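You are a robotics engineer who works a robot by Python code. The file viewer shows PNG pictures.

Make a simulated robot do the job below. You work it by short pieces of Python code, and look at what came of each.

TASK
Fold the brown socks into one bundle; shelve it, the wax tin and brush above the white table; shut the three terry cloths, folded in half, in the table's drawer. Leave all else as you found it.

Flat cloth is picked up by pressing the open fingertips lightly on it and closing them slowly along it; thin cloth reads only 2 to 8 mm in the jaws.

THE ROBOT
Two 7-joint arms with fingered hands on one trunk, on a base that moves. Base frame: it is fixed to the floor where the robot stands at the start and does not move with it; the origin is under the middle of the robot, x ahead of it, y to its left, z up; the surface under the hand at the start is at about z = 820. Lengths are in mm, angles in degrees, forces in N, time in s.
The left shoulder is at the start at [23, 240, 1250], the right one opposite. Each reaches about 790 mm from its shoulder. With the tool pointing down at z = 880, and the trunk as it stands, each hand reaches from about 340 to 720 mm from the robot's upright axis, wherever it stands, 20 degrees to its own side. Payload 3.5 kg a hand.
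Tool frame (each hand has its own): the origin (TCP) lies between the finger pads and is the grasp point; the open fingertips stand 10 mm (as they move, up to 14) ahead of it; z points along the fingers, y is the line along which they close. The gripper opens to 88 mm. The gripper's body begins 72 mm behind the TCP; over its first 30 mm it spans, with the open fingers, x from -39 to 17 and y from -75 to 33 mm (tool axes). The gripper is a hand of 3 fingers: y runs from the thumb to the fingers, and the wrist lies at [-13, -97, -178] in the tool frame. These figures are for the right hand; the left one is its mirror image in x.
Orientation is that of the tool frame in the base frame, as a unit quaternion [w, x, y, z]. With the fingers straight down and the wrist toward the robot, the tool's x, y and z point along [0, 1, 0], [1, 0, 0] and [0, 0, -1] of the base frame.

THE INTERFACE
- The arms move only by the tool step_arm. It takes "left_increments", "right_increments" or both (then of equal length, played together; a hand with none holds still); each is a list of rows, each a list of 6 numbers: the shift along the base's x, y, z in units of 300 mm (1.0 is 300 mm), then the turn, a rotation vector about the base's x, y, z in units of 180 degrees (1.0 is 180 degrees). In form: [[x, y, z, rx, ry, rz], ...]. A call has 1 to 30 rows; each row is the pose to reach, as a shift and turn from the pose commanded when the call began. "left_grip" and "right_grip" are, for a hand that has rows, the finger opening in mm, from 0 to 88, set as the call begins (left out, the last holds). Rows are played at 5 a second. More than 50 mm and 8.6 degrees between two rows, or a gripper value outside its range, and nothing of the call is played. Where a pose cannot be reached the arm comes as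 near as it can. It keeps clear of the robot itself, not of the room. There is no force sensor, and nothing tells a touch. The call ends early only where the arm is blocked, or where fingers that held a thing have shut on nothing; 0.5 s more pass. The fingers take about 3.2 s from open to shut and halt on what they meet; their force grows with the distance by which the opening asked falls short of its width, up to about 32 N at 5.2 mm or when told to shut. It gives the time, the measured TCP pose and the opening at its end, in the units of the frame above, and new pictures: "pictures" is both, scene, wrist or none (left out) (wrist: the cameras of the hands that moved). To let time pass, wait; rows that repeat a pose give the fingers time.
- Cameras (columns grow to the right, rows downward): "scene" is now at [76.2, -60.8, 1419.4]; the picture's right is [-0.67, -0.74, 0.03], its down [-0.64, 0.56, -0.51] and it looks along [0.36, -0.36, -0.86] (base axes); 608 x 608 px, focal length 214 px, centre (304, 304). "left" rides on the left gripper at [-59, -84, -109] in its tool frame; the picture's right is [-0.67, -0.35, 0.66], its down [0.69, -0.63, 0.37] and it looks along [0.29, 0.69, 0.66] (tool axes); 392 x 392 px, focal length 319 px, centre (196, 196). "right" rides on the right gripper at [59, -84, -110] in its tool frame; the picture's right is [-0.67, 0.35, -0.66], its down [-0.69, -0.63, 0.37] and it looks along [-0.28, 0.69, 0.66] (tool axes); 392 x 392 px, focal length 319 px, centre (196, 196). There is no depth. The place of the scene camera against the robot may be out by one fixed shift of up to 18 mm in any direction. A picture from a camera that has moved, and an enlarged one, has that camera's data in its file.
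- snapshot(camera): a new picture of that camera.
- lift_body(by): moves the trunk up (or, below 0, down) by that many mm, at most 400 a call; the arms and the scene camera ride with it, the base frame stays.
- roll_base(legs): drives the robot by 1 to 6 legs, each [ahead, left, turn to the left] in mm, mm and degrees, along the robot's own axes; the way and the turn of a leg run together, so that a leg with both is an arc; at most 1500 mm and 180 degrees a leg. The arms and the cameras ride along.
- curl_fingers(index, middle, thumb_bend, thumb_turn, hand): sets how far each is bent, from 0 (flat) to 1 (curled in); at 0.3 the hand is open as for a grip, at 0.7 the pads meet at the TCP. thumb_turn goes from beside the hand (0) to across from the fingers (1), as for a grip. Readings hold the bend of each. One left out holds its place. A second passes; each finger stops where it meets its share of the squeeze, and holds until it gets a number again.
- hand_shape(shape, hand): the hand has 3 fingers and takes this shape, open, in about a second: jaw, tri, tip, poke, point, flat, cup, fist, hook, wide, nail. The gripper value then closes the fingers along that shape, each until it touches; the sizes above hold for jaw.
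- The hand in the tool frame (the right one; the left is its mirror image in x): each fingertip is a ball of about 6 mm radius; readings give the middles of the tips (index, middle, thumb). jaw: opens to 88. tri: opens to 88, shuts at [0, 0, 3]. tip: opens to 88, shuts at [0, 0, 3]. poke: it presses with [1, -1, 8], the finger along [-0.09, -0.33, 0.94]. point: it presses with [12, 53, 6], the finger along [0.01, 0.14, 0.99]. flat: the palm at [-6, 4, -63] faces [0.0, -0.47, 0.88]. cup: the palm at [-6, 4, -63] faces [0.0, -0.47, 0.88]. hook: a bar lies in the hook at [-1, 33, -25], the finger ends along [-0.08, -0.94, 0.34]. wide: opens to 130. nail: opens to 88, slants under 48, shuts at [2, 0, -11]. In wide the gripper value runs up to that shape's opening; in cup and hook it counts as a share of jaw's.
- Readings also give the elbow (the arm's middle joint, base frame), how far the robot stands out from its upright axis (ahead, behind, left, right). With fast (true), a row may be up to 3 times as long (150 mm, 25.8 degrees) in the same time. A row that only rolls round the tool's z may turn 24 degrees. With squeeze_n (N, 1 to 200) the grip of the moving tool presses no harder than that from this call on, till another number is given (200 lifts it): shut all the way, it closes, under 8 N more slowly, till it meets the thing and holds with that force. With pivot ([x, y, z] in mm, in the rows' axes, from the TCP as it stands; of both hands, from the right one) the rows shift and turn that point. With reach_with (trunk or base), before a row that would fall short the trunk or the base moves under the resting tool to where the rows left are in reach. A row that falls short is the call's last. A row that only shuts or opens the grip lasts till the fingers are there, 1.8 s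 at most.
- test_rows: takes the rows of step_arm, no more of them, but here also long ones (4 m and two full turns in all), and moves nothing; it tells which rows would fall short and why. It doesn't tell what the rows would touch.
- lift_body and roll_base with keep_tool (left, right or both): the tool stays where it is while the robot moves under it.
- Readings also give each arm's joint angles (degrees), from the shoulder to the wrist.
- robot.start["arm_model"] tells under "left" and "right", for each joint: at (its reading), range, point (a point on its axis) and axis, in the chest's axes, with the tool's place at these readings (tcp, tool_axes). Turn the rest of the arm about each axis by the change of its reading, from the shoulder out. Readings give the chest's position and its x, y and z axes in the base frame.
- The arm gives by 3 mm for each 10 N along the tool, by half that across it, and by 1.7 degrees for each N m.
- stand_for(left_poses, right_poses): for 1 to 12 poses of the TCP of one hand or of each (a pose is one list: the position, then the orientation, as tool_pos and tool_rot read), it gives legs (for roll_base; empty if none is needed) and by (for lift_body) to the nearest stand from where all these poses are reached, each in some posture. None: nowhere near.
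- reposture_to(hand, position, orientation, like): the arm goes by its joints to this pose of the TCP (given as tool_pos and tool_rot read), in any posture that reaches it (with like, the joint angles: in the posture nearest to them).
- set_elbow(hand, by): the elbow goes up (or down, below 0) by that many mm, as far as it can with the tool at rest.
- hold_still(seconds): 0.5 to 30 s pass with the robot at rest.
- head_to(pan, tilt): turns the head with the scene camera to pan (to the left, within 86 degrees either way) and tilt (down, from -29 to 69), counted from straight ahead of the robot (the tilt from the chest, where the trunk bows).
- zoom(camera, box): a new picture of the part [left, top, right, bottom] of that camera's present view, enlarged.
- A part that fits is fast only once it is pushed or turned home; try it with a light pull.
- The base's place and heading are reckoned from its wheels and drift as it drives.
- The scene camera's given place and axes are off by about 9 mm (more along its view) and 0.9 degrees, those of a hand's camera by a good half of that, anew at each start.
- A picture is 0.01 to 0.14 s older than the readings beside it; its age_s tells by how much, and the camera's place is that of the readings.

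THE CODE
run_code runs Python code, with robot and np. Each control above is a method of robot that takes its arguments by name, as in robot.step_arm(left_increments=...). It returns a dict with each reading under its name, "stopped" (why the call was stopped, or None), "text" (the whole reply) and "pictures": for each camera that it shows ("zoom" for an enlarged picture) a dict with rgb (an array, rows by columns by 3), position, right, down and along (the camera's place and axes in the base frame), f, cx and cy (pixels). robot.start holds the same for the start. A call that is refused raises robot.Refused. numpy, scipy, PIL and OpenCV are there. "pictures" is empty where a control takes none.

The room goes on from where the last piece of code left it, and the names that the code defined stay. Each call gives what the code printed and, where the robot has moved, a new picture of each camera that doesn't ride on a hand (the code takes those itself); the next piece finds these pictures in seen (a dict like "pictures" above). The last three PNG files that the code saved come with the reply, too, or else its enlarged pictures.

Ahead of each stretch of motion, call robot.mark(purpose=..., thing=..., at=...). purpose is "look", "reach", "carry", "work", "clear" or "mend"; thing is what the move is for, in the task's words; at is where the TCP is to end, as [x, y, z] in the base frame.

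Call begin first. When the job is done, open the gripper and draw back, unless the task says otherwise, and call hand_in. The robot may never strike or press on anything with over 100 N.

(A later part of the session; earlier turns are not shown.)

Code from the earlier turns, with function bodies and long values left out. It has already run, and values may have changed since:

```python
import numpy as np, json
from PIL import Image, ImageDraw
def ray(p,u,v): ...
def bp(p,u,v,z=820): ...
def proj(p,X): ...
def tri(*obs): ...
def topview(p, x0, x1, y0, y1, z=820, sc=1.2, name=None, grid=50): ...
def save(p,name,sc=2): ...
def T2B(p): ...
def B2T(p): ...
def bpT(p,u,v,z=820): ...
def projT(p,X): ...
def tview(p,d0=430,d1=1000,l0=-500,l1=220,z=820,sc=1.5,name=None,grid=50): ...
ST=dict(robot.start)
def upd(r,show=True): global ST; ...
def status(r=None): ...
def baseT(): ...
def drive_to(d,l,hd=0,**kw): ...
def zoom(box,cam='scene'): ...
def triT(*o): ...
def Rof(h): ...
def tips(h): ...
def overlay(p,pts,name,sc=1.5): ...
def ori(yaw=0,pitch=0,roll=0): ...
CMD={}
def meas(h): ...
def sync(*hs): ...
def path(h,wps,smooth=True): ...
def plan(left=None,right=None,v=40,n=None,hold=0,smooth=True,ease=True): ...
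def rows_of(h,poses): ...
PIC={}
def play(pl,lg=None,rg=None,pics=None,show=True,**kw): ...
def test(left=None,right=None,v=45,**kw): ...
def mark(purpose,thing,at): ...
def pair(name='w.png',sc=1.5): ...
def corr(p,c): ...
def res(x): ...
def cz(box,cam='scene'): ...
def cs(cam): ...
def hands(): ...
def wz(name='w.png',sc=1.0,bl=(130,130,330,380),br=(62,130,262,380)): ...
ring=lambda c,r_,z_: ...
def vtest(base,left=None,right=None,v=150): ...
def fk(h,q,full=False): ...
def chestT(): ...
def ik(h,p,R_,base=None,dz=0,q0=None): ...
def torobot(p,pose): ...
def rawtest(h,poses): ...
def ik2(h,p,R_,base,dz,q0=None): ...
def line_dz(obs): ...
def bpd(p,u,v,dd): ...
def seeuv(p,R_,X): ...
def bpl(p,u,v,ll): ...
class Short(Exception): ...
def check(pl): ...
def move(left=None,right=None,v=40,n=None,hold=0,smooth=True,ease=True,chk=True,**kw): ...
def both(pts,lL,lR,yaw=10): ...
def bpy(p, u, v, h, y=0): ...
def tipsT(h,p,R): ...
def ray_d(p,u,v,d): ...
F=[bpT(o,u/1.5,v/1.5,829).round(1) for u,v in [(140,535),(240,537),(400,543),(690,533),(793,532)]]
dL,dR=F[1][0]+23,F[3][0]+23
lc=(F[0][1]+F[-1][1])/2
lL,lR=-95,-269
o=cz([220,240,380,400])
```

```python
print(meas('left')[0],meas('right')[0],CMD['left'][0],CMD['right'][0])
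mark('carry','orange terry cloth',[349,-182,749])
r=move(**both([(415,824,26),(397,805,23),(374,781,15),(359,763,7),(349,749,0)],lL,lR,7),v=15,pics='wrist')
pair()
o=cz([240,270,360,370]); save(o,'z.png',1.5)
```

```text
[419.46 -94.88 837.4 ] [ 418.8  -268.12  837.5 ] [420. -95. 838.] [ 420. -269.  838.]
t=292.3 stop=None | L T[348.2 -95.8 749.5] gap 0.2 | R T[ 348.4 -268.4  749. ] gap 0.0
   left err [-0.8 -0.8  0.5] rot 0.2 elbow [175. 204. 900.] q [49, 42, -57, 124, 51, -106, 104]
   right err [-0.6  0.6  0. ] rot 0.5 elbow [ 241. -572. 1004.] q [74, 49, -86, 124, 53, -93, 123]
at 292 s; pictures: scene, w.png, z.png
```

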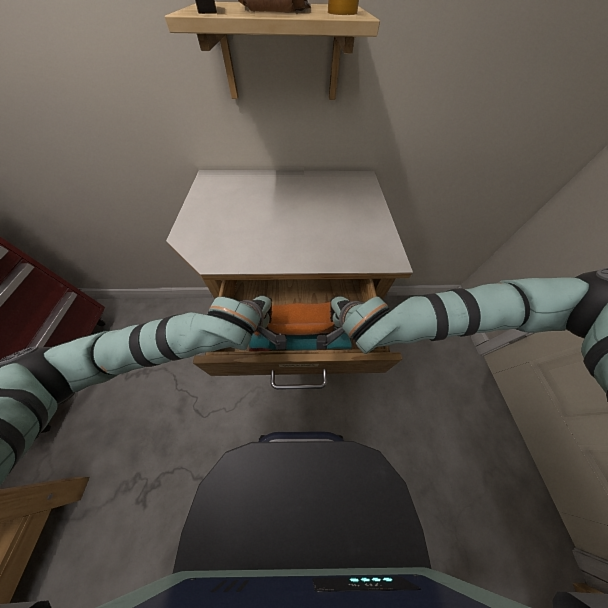

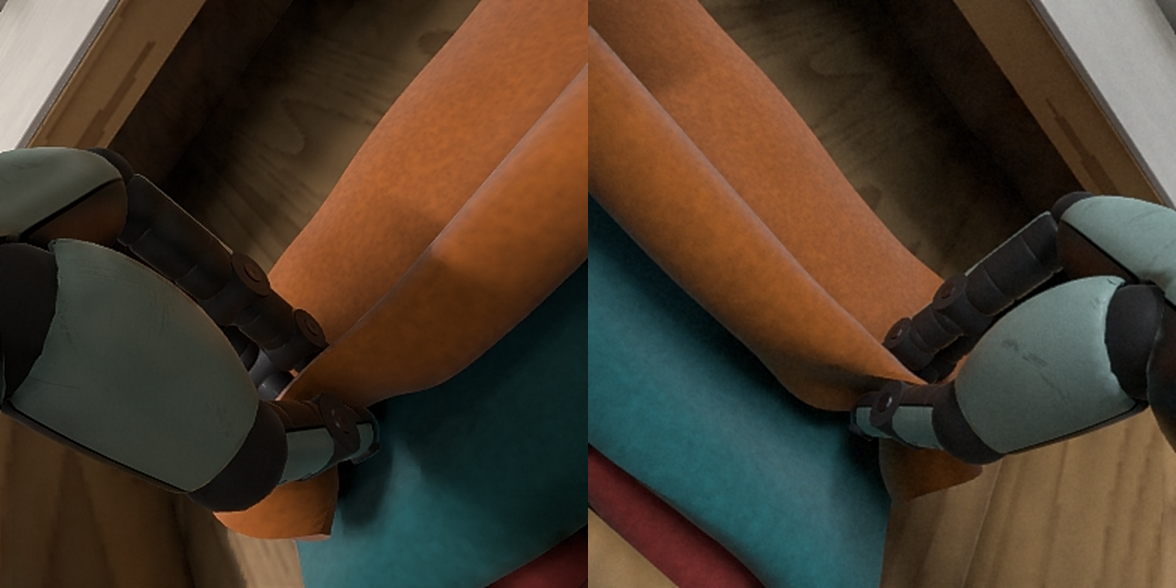

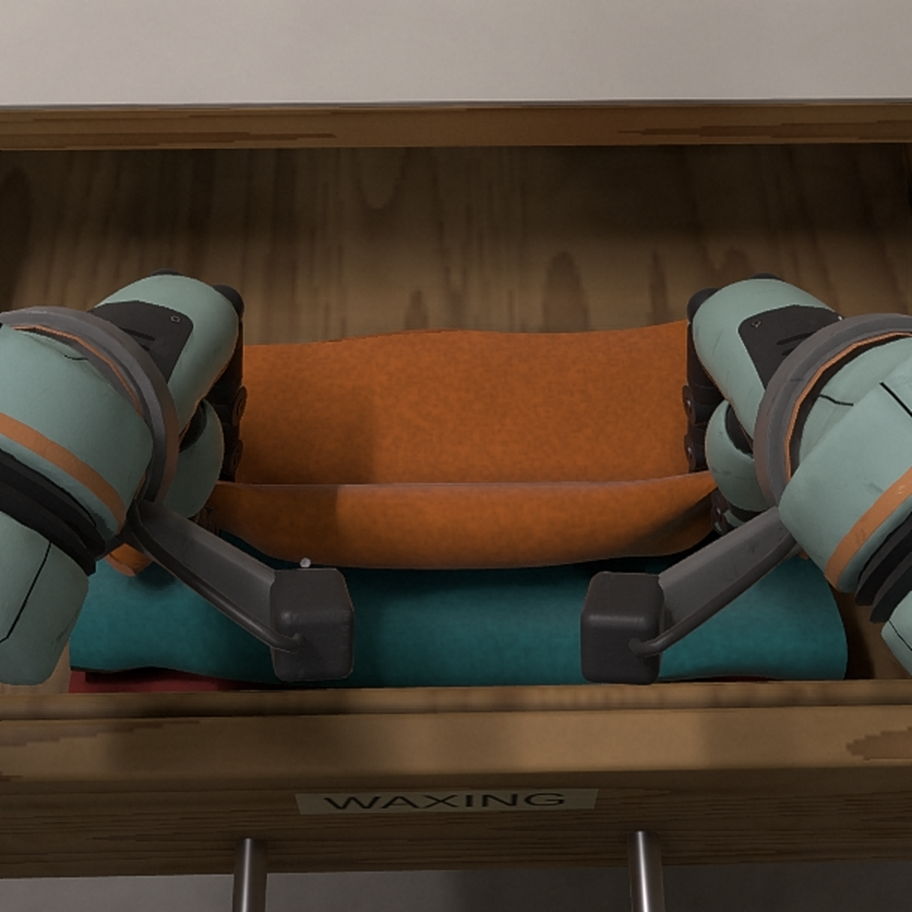

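```python
mark('clear','orange terry cloth',[365,-182,850])
r=move(**both([(349,756)],lL,lR,7),n=4,ease=False,lg=50,rg=50)
r=move(**both([(350,800),(362,850)],lL,lR,7),v=25,pics='wrist')
pair()
o=cz([240,270,360,370]); save(o,'z.png',1.5)
```

```text
t=294.2 stop=None | L T[348.7 -95.  755.9] gap 50.0 | R T[ 349.2 -268.5  755.5] gap 50.8
   left err [-0.3 -0.  -0.1] rot 0.2 elbow [178. 206. 906.] q [50, 43, -57, 124, 53, -106, 105]
   right err [ 0.2  0.5 -0.5] rot 0.5 elbow [ 241. -573. 1008.] q [75, 50, -85, 124, 54, -93, 123]
t=295.8 stop=None | L T[361.1 -95.4 850.3] gap 50.0 | R T[ 362.2 -268.3  850.2] gap 50.8
   left err [-0.9 -0.4  0.3] rot 0.2 elbow [215. 201. 949.] q [60, 44, -49, 129, 75, -122, 112]
   right err [0.2 0.7 0.2] rot 0.5 elbow [ 251. -578. 1073.] q [87, 55, -79, 129, 73, -97, 122]
at 296 s; pictures: scene, w.png, z.png
```

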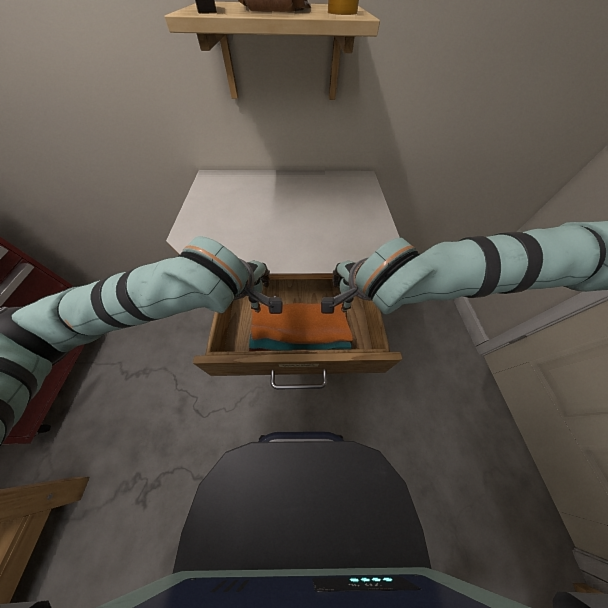

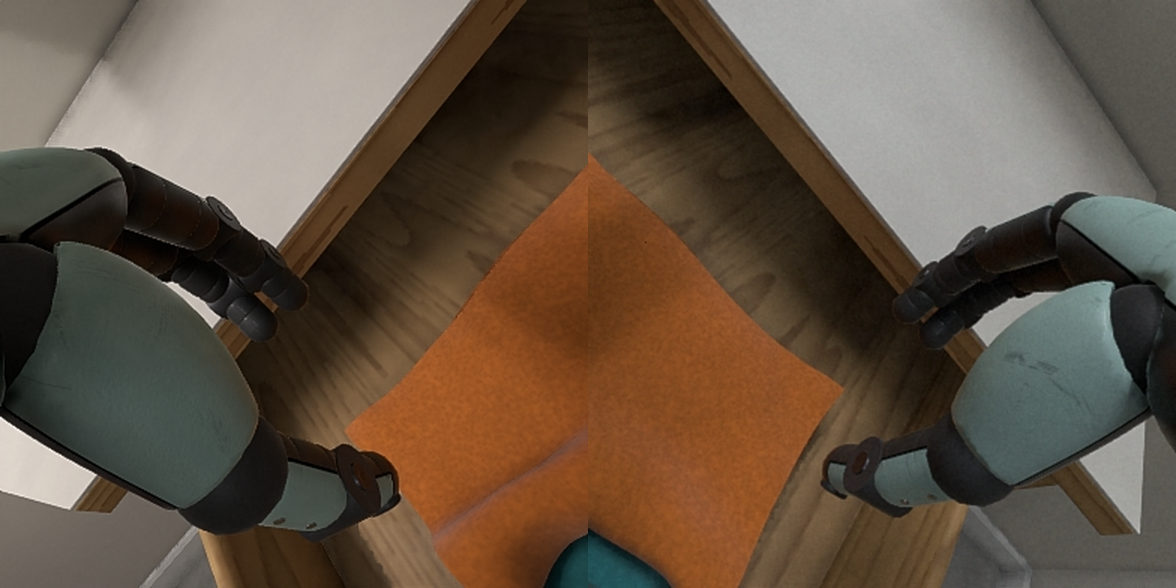

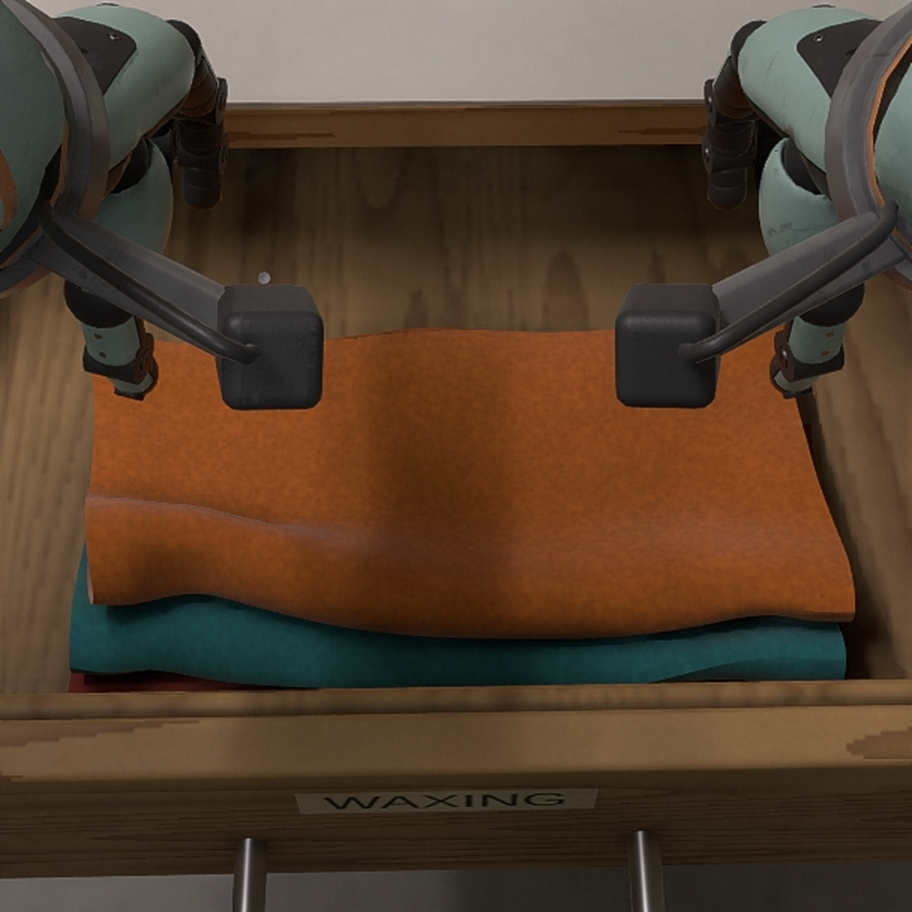

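```python
pl=cs('left');pr=cs('right')
print('ridge left end',triT((o,86/1.5,499/1.5),(pl,434/1.5,541/1.5)))
for zz in (735,745,755,765):
    print(zz,[bpT(o,u/1.5,v/1.5,zz).round() for u,v in [(86,499),(200,508),(300,528),(92,603),(854,615),(480,637)]])
    print('   L',[bpT(pl,u/1.5,v/1.5,zz).round() for u,v in [(434,541),(510,478),(586,430),(545,586),(586,533)]])
    print('   R',[bpT(pr,(u-588)/1.5,v/1.5,zz).round() for u,v in [(588,528),(645,560),(670,586),(750,586)]])
print('corners',[bpT(pl,346/1.5,432/1.5,722).round(),bpT(pr,(843-588)/1.5,388/1.5,722).round(),bpT(o,450/1.5,328/1.5,722).round()])
zl=cz([230,250,392,392],'left'); zr=cz([0,230,200,392],'right')
W=Image.new('RGB',(1200,600)); W.paste(Image.fromarray(zl['rgb']).resize((600,600)),(0,0)); W.paste(Image.fromarray(zr['rgb']).resize((600,600)),(600,0)); W.save('w.png')
z=cz([243,322,283,357]); save(z,'z.png',1.2)
```

```text
ridge left end (array([334.7, -60. , 754.9]), 0.3)
735 [array([344., -55., 735.]), array([341., -94., 735.]), array([ 334., -128.,  735.]), array([307., -62., 735.]), array([ 303., -311.,  735.]), array([ 295., -189.,  735.])]
   L [array([341., -52., 735.]), array([338., -95., 735.]), array([ 332., -130.,  735.]), array([304., -78., 735.]), array([ 308., -102.,  735.])]
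   R [array([ 302., -248.,  735.]), array([ 306., -273.,  735.]), array([ 306., -287.,  735.]), array([ 324., -316.,  735.])]
745 [array([339., -58., 745.]), array([336., -96., 745.]), array([ 329., -129.,  745.]), array([302., -64., 745.]), array([ 299., -308.,  745.]), array([ 291., -189.,  745.])]
   L [array([338., -56., 745.]), array([335., -97., 745.]), array([ 329., -131.,  745.]), array([303., -80., 745.]), array([ 306., -104.,  745.])]
   R [array([ 300., -247.,  745.]), array([ 305., -270.,  745.]), array([ 304., -284.,  745.]), array([ 322., -311.,  745.])]
755 [array([334., -60., 755.]), array([331., -98., 755.]), array([ 324., -131.,  755.]), array([298., -67., 755.]), array([ 295., -306.,  755.]), array([ 287., -189.,  755.])]
   L [array([335., -60., 755.]), array([332., -99., 755.]), array([ 327., -131.,  755.]), array([302., -83., 755.]), array([ 305., -105.,  755.])]
   R [array([ 299., -245.,  755.]), array([ 303., -268.,  755.]), array([ 302., -281.,  755.]), array([ 319., -307.,  755.])]
765 [array([330., -63., 765.]), array([ 326., -100.,  765.]), array([ 320., -132.,  765.]), array([294., -69., 765.]), array([ 291., -303.,  765.]), array([ 283., -189.,  765.])]
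   L [array([332., -64., 765.]), array([ 330., -101.,  765.]), array([ 324., -131.,  765.]), array([301., -86., 765.]), array([ 304., -107.,  765.])]
   R [array([ 297., -244.,  765.]), array([ 301., -265.,  765.]), array([ 301., -278.,  765.]), array([ 317., -302.,  765.])]
corners [array([416., -42., 722.]), array([ 439., -302.,  722.]), array([ 422., -177.,  722.])]
at 296 s; pictures: w.png, z.png
```

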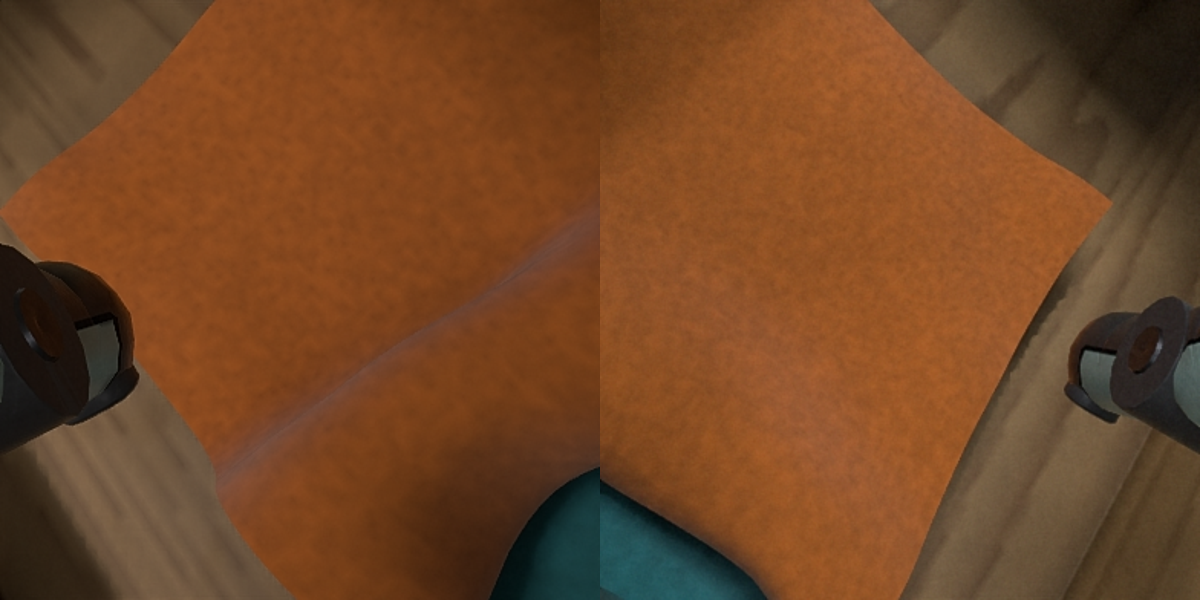

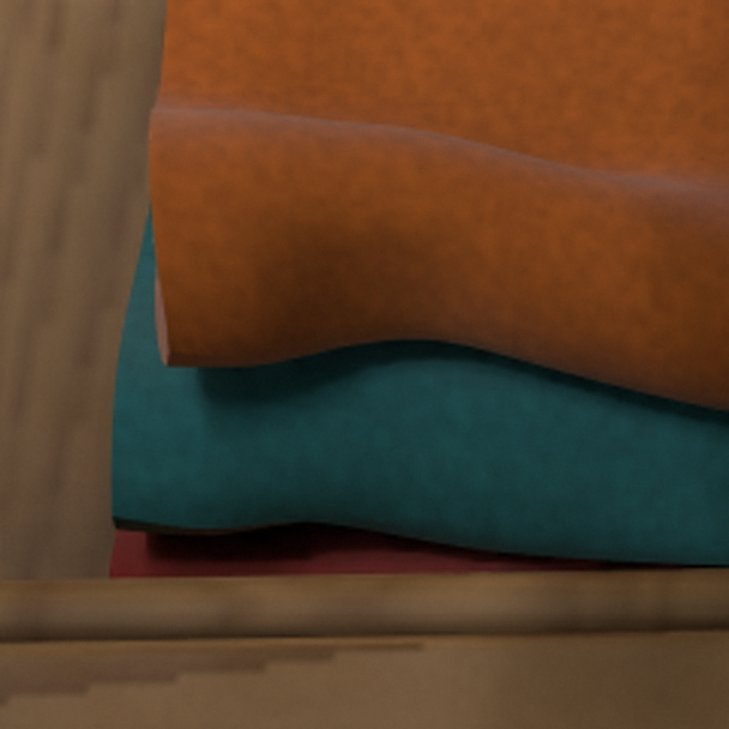

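```python
print({k:v for k,v in ST.items() if 'stand' in k or 'out' in k or 'chest' in k})
pics=[(k,np.round(v['position']),np.round(v['along'],2),round(float(v['f']))) for k,v in list(globals().items()) if isinstance(v,dict) and 'rgb' in v and 'along' in v and v['f']<230]
for x in pics: print(x)
def tipPose(d,l,z,yaw,pit):
    R=ori(yaw,pit); return (np.array([d,l,z])-R@np.array([-2,49.5,2.5]),R)
for b in (-200,-220,-240):
    sh=b-baseT()[0]
    W=[tipPose(205,-278,800,8,8),tipPose(215,-278,745,8,10),tipPose(300,-278,744,8,25),tipPose(400,-278,742,8,45),tipPose(482,-278,742,8,58)]
    vtest((b,-185),right=[([300+0*b,-272,865],ori(7,3))]+W,v=60)
```

```text
{'stands out': [530.0, 260.0, 460.0, 460.0], 'chest position': [-127.0, -150.0, 1084.8], 'chest axes': [[0.9105, -0.3492, -0.2216], [0.3581, 0.9337, 0.0], [0.2069, -0.0794, 0.9751]], "left joints allow a turn about the tool's z of": [170.0, -30.0], "right joints allow a turn about the tool's z of": [40.0, -170.0], 'right hand out of reach, approached as far as the arm can': 'row 1'}
('s', array([  76.,  -61., 1419.]), array([ 0.36, -0.36, -0.86]), 214)
('p', array([  23., -216., 1231.]), array([ 0.5 , -0.2 , -0.85]), 214)
('S0', array([  76.,  -61., 1419.]), array([ 0.36, -0.36, -0.86]), 214)
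('S1', array([ 180., -220., 1438.]), array([ 0.63, -0.24, -0.74]), 214)
('S2', array([ 186., -221., 1423.]), array([ 0.63, -0.25, -0.74]), 214)
('S3', array([ 226., -236., 1308.]), array([ 0.56, -0.22, -0.8 ]), 214)
('a2', array([ 117.,   -2., 1424.]), array([ 0.67, -0.01, -0.74]), 214)
('S4', array([  36., -154., 1231.]), array([ 0.49, -0.2 , -0.85]), 214)
('S5', array([  36., -154., 1232.]), array([ 0.5 , -0.2 , -0.85]), 214)
('S6', array([ 236.,  -12., 1231.]), array([ 0.5 , -0.19, -0.84]), 214)
('S7', array([ 241.,  -13., 1231.]), array([ 0.5 , -0.19, -0.85]), 214)
('S8', array([  63., -218., 1230.]), array([ 0.49, -0.2 , -0.85]), 214)
('S9', array([  63., -219., 1230.]), array([ 0.49, -0.19, -0.85]), 214)
('S10', array([ -27., -184., 1230.]), array([ 0.49, -0.19, -0.85]), 214)
('S11', array([ 100., -260., 1231.]), array([ 0.49, -0.2 , -0.85]), 214)
(-200, -185) right hand would fall short: row 6 (row 6: joint 4 at its end (1 is at the shoulder); short by 19.0 mm and 1.0 degrees; another posture of the arm reaches the last pose; with reach_with the robot looks for a place from which the rows are in reach)
(-220, -185) every row is in reach
(-240, -185) every row is in reach
at 296 s; pictures: scene
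```

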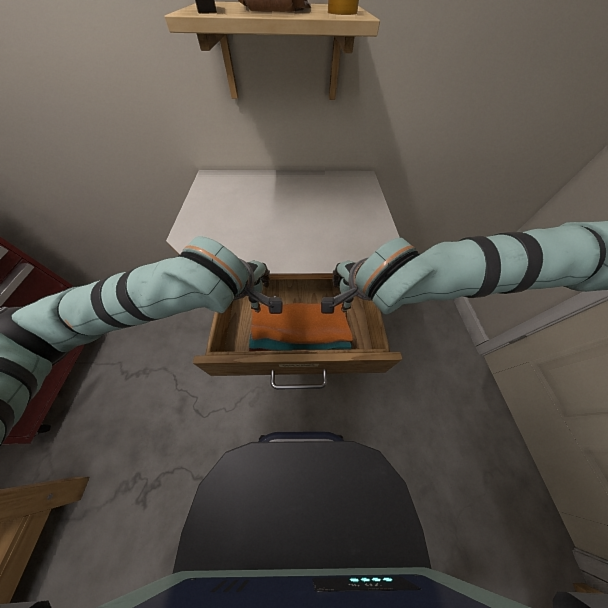

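```python
mark('reach',"table's drawer front",[165,-285,745])
drive_to(-230,-185); sync()
print(meas('left')[0],meas('right')[0])
o=cz([200,200,400,360]); save(o,'z.png',1.6)
```

```text
t=297.6 stop=None | L T[232.8 -94.5 849.7] gap 50.0 | R T[ 234.  -267.5  849.7] gap 50.8
base T [-234.5 -182.5    0.1]
[232.84 -94.54 849.7 ] [ 234.01 -267.51  849.7 ]
at 298 s; pictures: scene, z.png
```

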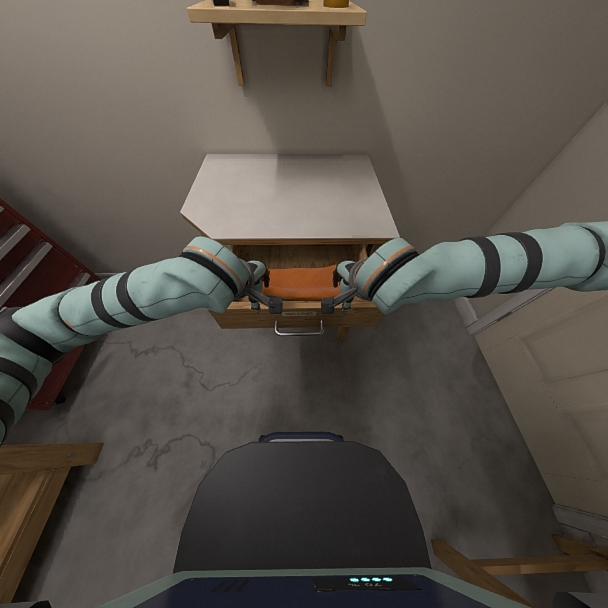

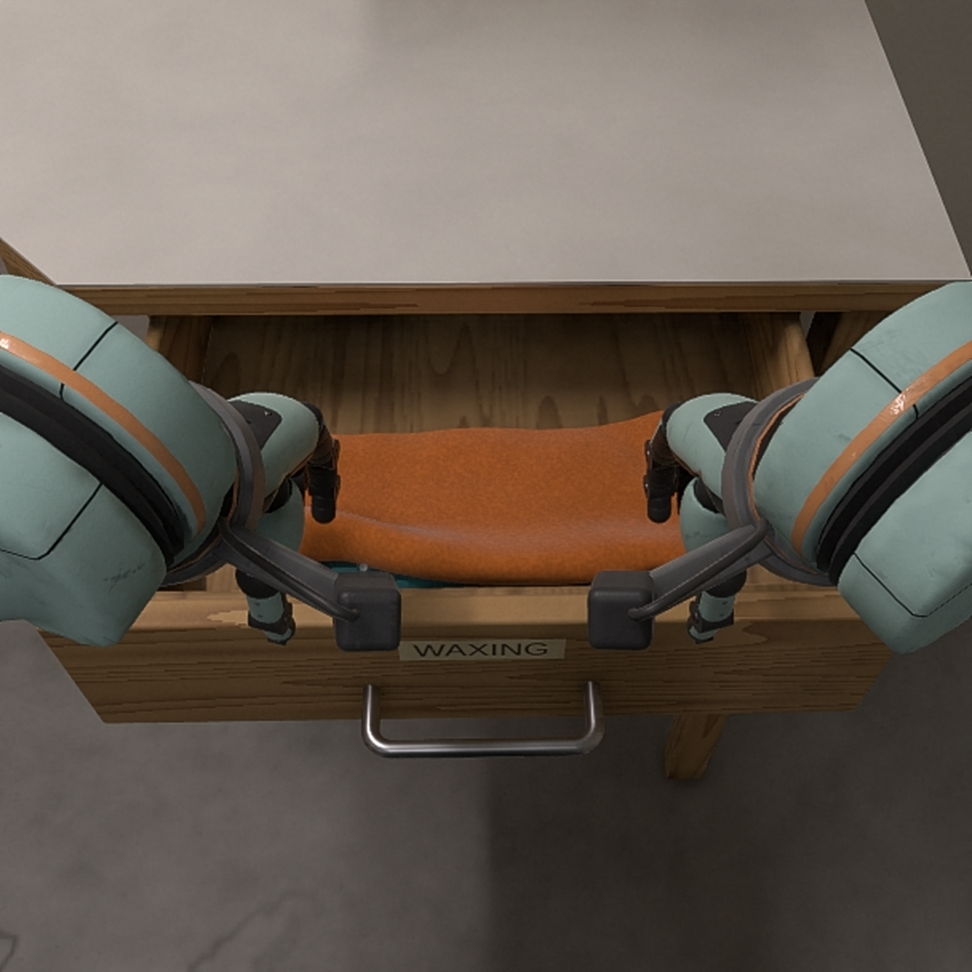

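```python
print('panel top front',[bpT(o,u/1.6,v/1.6,789).round(1) for u,v in [(200,622),(500,619),(780,617)]])
print('table edge',[bpT(o,u/1.6,v/1.6,821.5).round(1) for u,v in [(100,285),(500,283),(900,281)]])
print('handle',[bpT(o,u/1.6,v/1.6,724.5).round(1) for u,v in [(372,720),(480,749),(596,720)]])
print('panel bottom',[ray_d(o,u/1.6,v/1.6,235) for u,v in [(105,722),(853,710)]])
p=cs('scene'); print('stool foot',bpT(p,436,541,0).round())
W=[tipPose(228,-274,845,8,5),tipPose(212,-280,805,8,8),tipPose(216,-282,746,8,10)]
Lw=[([245,-40,900],ori(-10,8)),([250,20,930],ori(-12,10))]
pl=plan(Lw,W,v=22); check(pl)
r=move(left=Lw,right=W,v=22,rg=88,pics='wrist')
print(tipsT('right',*meas('right')))
save(PIC['right'],'w.png',1.6)
```

```text
panel top front [array([236.7, -37.7, 789. ]), array([ 239. , -186.6,  789. ]), array([ 240.8, -326.7,  789. ])]
table edge [array([443.3,  44.2, 821.5]), array([ 446.8, -186. ,  821.5]), array([ 450.4, -418.7,  821.5])]
handle [array([ 214.4, -117.9,  724.5]), array([ 197.6, -176.3,  724.5]), array([ 214.8, -238.5,  724.5])]
panel bottom [array([235.,  44., 678.]), array([ 235., -389.,  697.])]
stool foot [-380. -726.    0.]
t=300.4 stop=None | L T[249.7  19.9 929.4] gap 50.0 | R T[ 166.6 -286.7  740.1] gap 80.6
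   left err [-0.3 -0.1 -0.6] rot 0.1 elbow [   7.  307. 1008.] q [48, 69, -25, 137, 76, -96, 85]
   right err [-0.4  0.1  0.2] rot 0.4 elbow [  93. -588.  982.] q [69, 51, -95, 135, 37, -105, 137]
[[ 214.6 -275.2  746.6]
 [ 217.3 -288.9  744.9]
 [ 117.4 -293.6  730.7]]
at 300 s; pictures: scene, w.png
```

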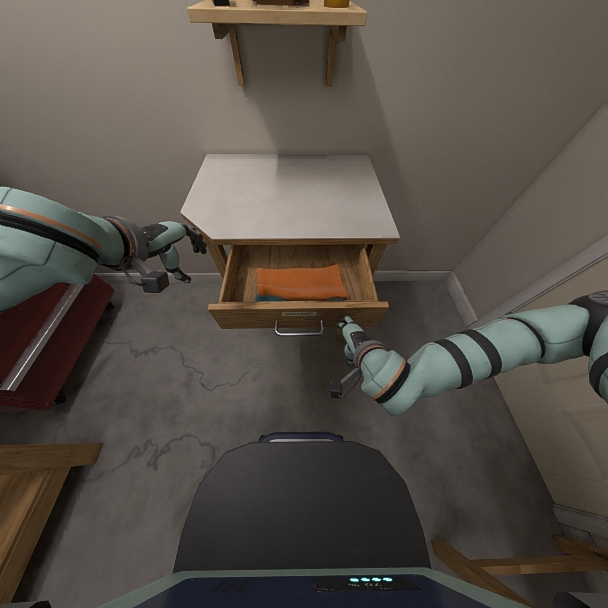

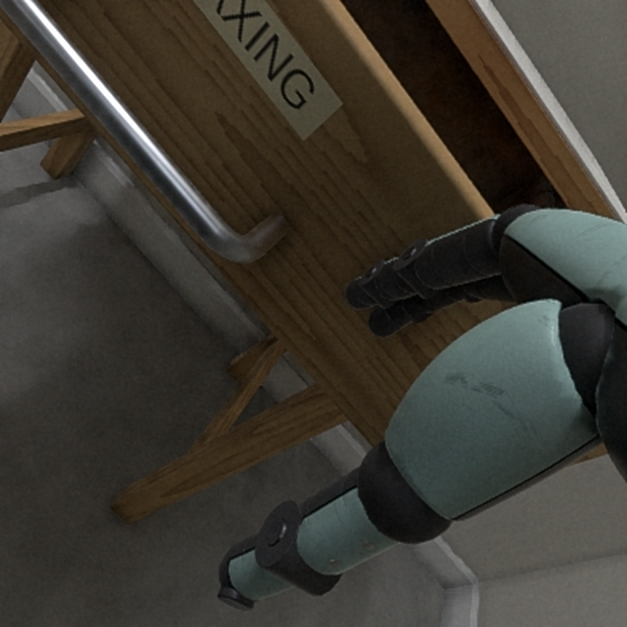

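```python
mark('work',"table's drawer, push shut",tipPose(483,-282,742,8,58)[0])
W=[tipPose(240,-282,745,8,13),tipPose(300,-282,744,8,25),tipPose(390,-282,742,8,45),tipPose(468,-282,742,8,58)]
r=move(right=W,v=17,pics='wrist')
print(tipsT('right',*meas('right')))
save(PIC['right'],'w.png',1.6)
o=cz([200,200,400,360]); save(o,'z.png',1.6)
```

```text
t=305.1 stop=None | L T[249.5  19.9 929.7] gap 50.0 | R T[ 438.7 -283.   701.5] gap 80.2
   right err [-1.   1.   0.2] rot 0.2 elbow [ 101. -485.  911.] q [65, 28, -95, 61, -31, -76, 162]
[[ 465.4 -274.6  742.6]
 [ 469.  -289.2  743.7]
 [ 412.9 -286.4  658. ]]
at 306 s; pictures: scene, w.png, z.png
```

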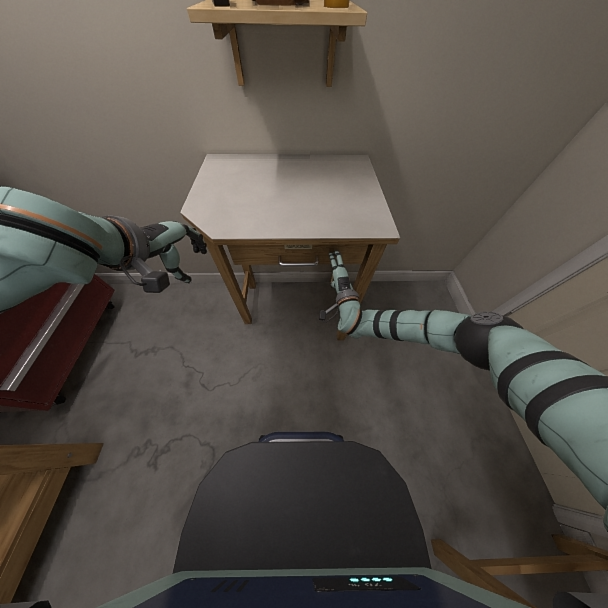

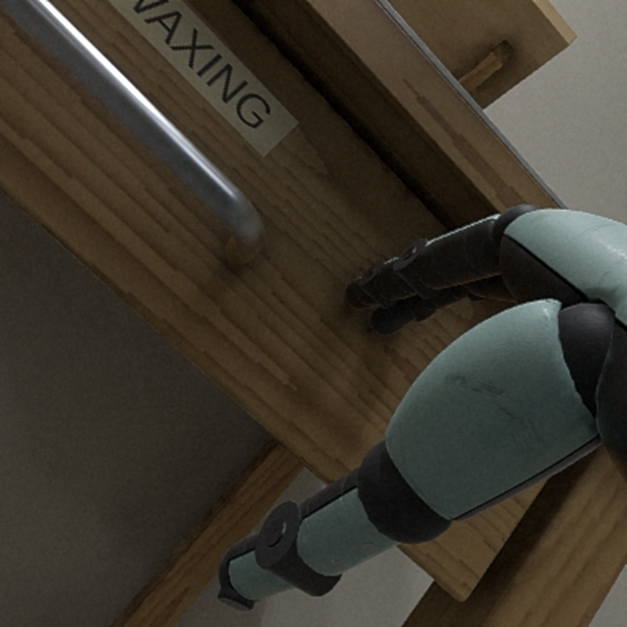

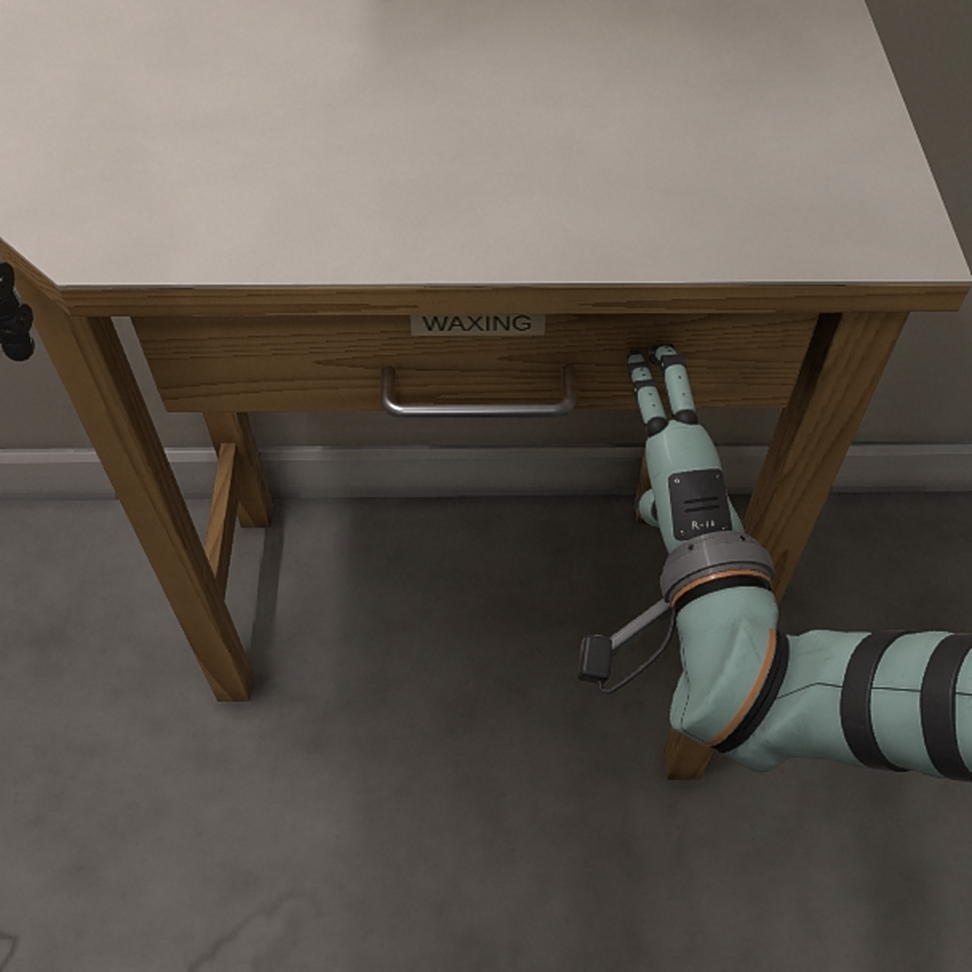

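```python
hb=bpT(o,480/1.6,410/1.6,724.5); print('handle now',hb.round(1))
rem=453-hb[0]; print('remaining',rem)
Pn=CMD['right'][0]+[rem+3,0,0]
r=move(right=[Pn],n=6,ease=False,pics='wrist')
print(tipsT('right',*meas('right')),ST['right_bend'])
o2=cz([200,200,400,360]); save(o2,'z.png',1.6)
save(PIC['right'],'w.png',1.6)
```

```text
handle now [ 438.7 -172.6  724.5]
remaining 14.289802336235994
t=309.0 stop=None | L T[249.5  19.9 929.7] gap 50.0 | R T[ 455.8 -283.5  701.8] gap 80.2
   right err [-1.2  0.5  0.5] rot 0.4 elbow [ 105. -471.  911.] q [66, 25, -96, 54, -32, -73, 164]
[[ 482.3 -275.1  743. ]
 [ 485.4 -288.4  743.3]
 [ 430.2 -286.9  658.2]] [0.31, 0.3, 0.35, 0.97]
at 309 s; pictures: scene, z.png, w.png
```

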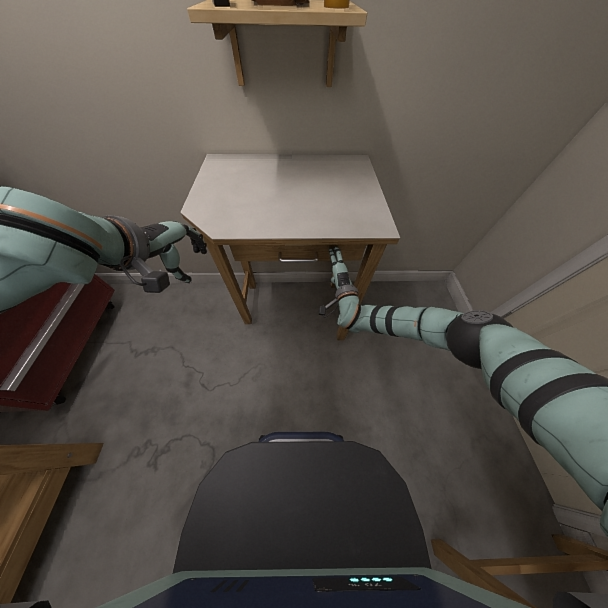

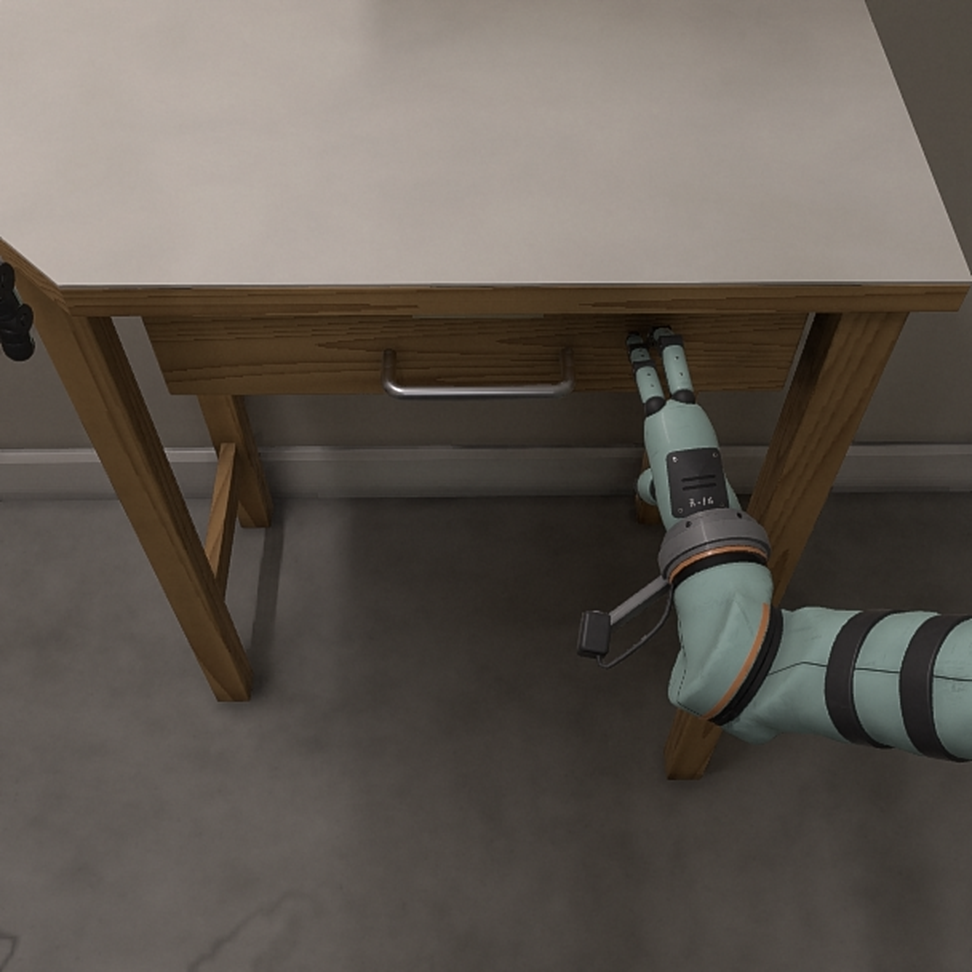

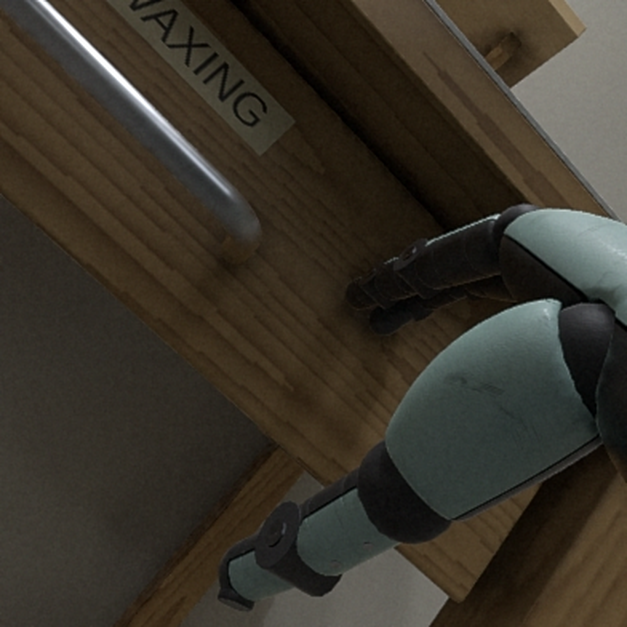

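```python
print('handle now',bpT(o2,480/1.6,392/1.6,724.5).round(1),'edge',bpT(o2,480/1.6,283/1.6,821.5).round(1))
for nm in ['S4','S5','S6','S1','a2']:
    q=globals()[nm]
    print(nm,[proj(q,T2B(x)).round(1) for x in ([453,-181,724.5],[447,-181,821.5])])
ims=[]
for nm in ['S4','S1']:
    q=globals()[nm]; c=proj(q,T2B([460,-181,750])); 
    box=[int(c[0]-60),int(c[1]-45),int(c[0]+60),int(c[1]+45)]
    im=Image.fromarray(q['rgb']).crop(box).resize((720,540),Image.LANCZOS); d=ImageDraw.Draw(im)
    for X in ([453,-181,724.5],[463,-181,724.5],[447,-181,821.5]):
        u,v=(proj(q,T2B(X))-box[:2])*6; d.ellipse([u-3,v-3,u+3,v+3],outline=(255,0,0))
    ims.append(im)
W_=Image.new('RGB',(1440,540));W_.paste(ims[0],(0,0));W_.paste(ims[1],(720,0));W_.save('w.png')
```

```text
handle now [ 454.8 -172.3  724.5] edge [ 447.7 -173.7  821.5]
S4 [array([319.3, 291.3]), array([322. , 270.7])]
S5 [array([319.3, 291.3]), array([322. , 270.7])]
S6 [array([401.8, 335.3]), array([420. , 319.5])]
S1 [array([317.1, 408.8]), array([318.7, 400.2])]
a2 [array([405.7, 396.1]), array([417.8, 386. ])]
at 309 s; pictures: w.png
```

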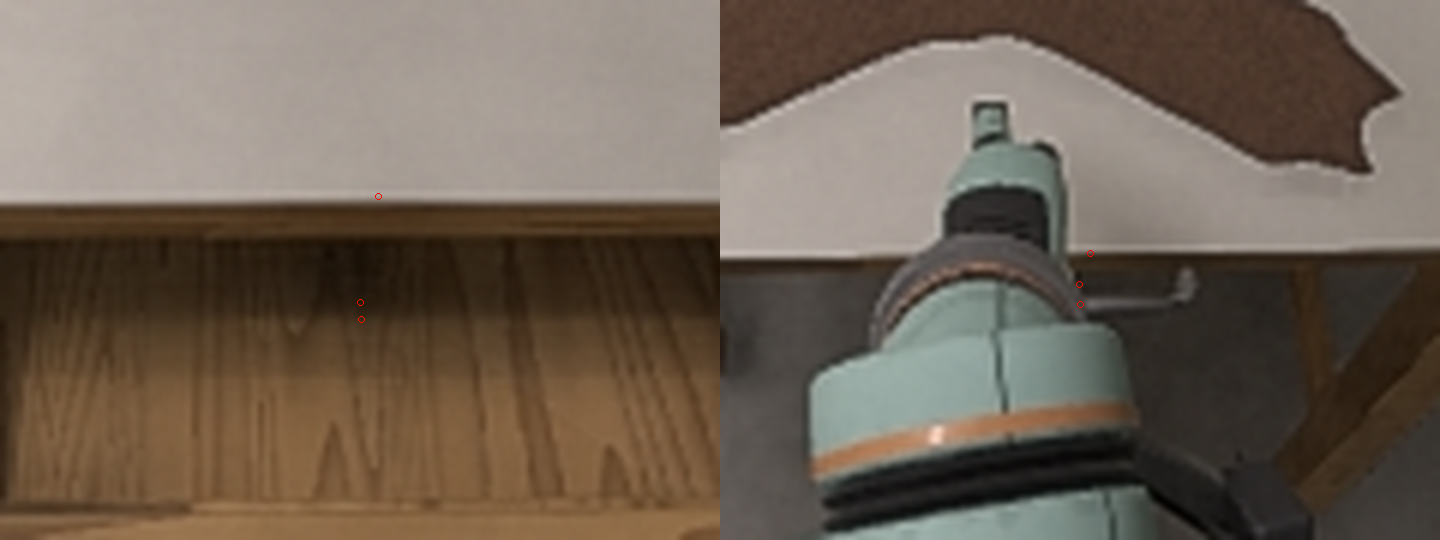

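```python
za=cz([270,240,330,275])
r=move(right=[CMD['right'][0]+[3,0,0]],n=2,ease=False)
print(tipsT('right',*meas('right')),ST['right_bend'])
zb=cz([270,240,330,275])
def bar(z):
    g=z['rgb'].astype(float); n=g.shape[1]
    col=g[:,int(n*.4):int(n*.55),2].mean(1); k=int(len(col)*.4); v=k+int(np.argmax(col[k:]))
    return bpT(z,n*.475,v,724.5).round(1)
print(bar(za),bar(zb))
W_=Image.new('RGB',(1216,608));W_.paste(Image.fromarray(za['rgb']),(0,0));W_.paste(Image.fromarray(zb['rgb']),(608,0));W_.save('w.png')
```

```text
t=311.9 stop=None | L T[248.7  19.8 930.1] gap 50.0 | R T[ 456.8 -282.9  702.7] gap 79.8
   right err [-3.1  1.1  1.4] rot 0.8 elbow [ 104. -468.  910.] q [66, 24, -96, 53, -33, -73, 165]
[[ 483.1 -274.6  744.1]
 [ 486.  -288.6  742.9]
 [ 431.6 -286.2  659. ]] [0.31, 0.31, 0.35, 0.97]
[ 454.  -171.9  724.5] [ 453.9 -171.9  724.5]
at 312 s; pictures: scene, w.png
```

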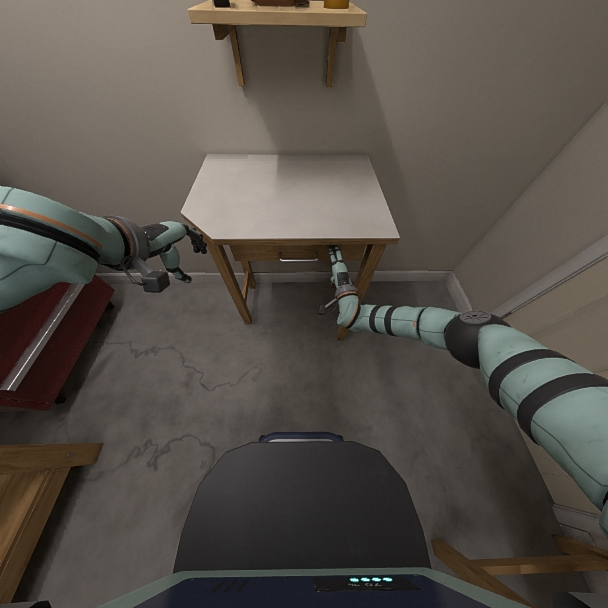

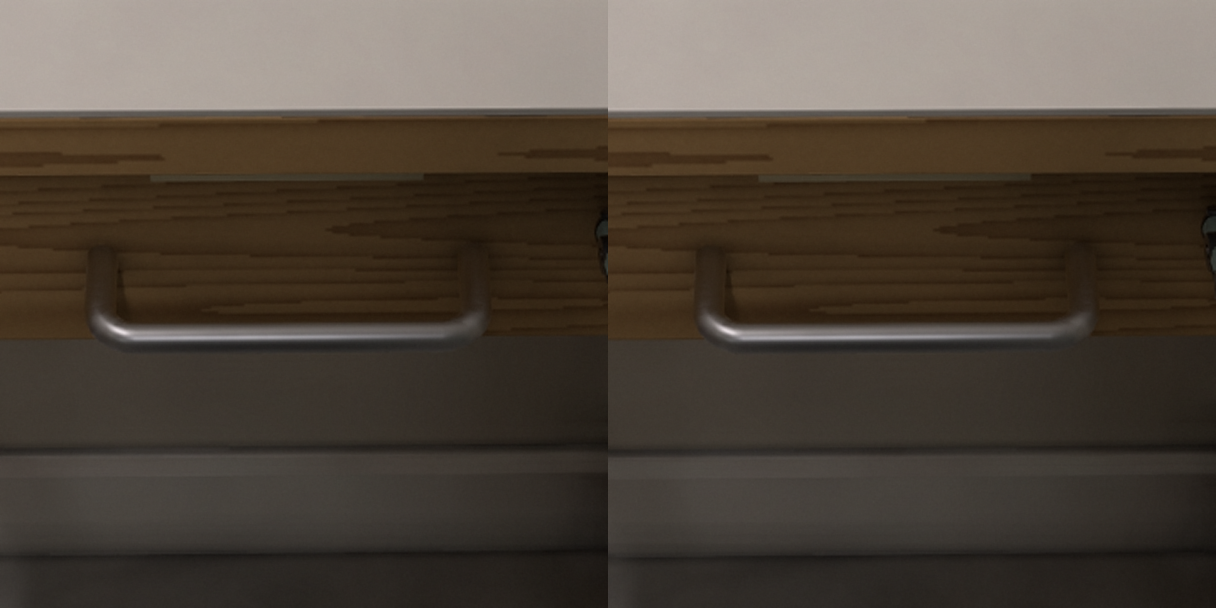

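```python
mark('clear',"table's drawer",[255,-380,915])
r=move(right=[tipPose(420,-288,746,8,56),tipPose(350,-320,810,10,35),([255,-380,915],ori(12,10))],v=32)
z=cz([180,0,380,100]); save(z,'z.png',1.8)
z2=cz([170,140,410,340]); save(z2,'z2.png',1.4)
print(bar(cz([270,240,330,275])))
```

```text
t=315.0 stop=None | L T[249.6  19.2 929.7] gap 50.0 | R T[ 254.7 -379.5  915.3] gap 80.6
   right err [-0.3  0.5  0.3] rot 0.2 elbow [  19. -673. 1149.] q [92, 85, -83, 138, 62, -69, 99]
[ 454.3 -172.3  724.5]
at 316 s; pictures: scene, z.png, z2.png
```

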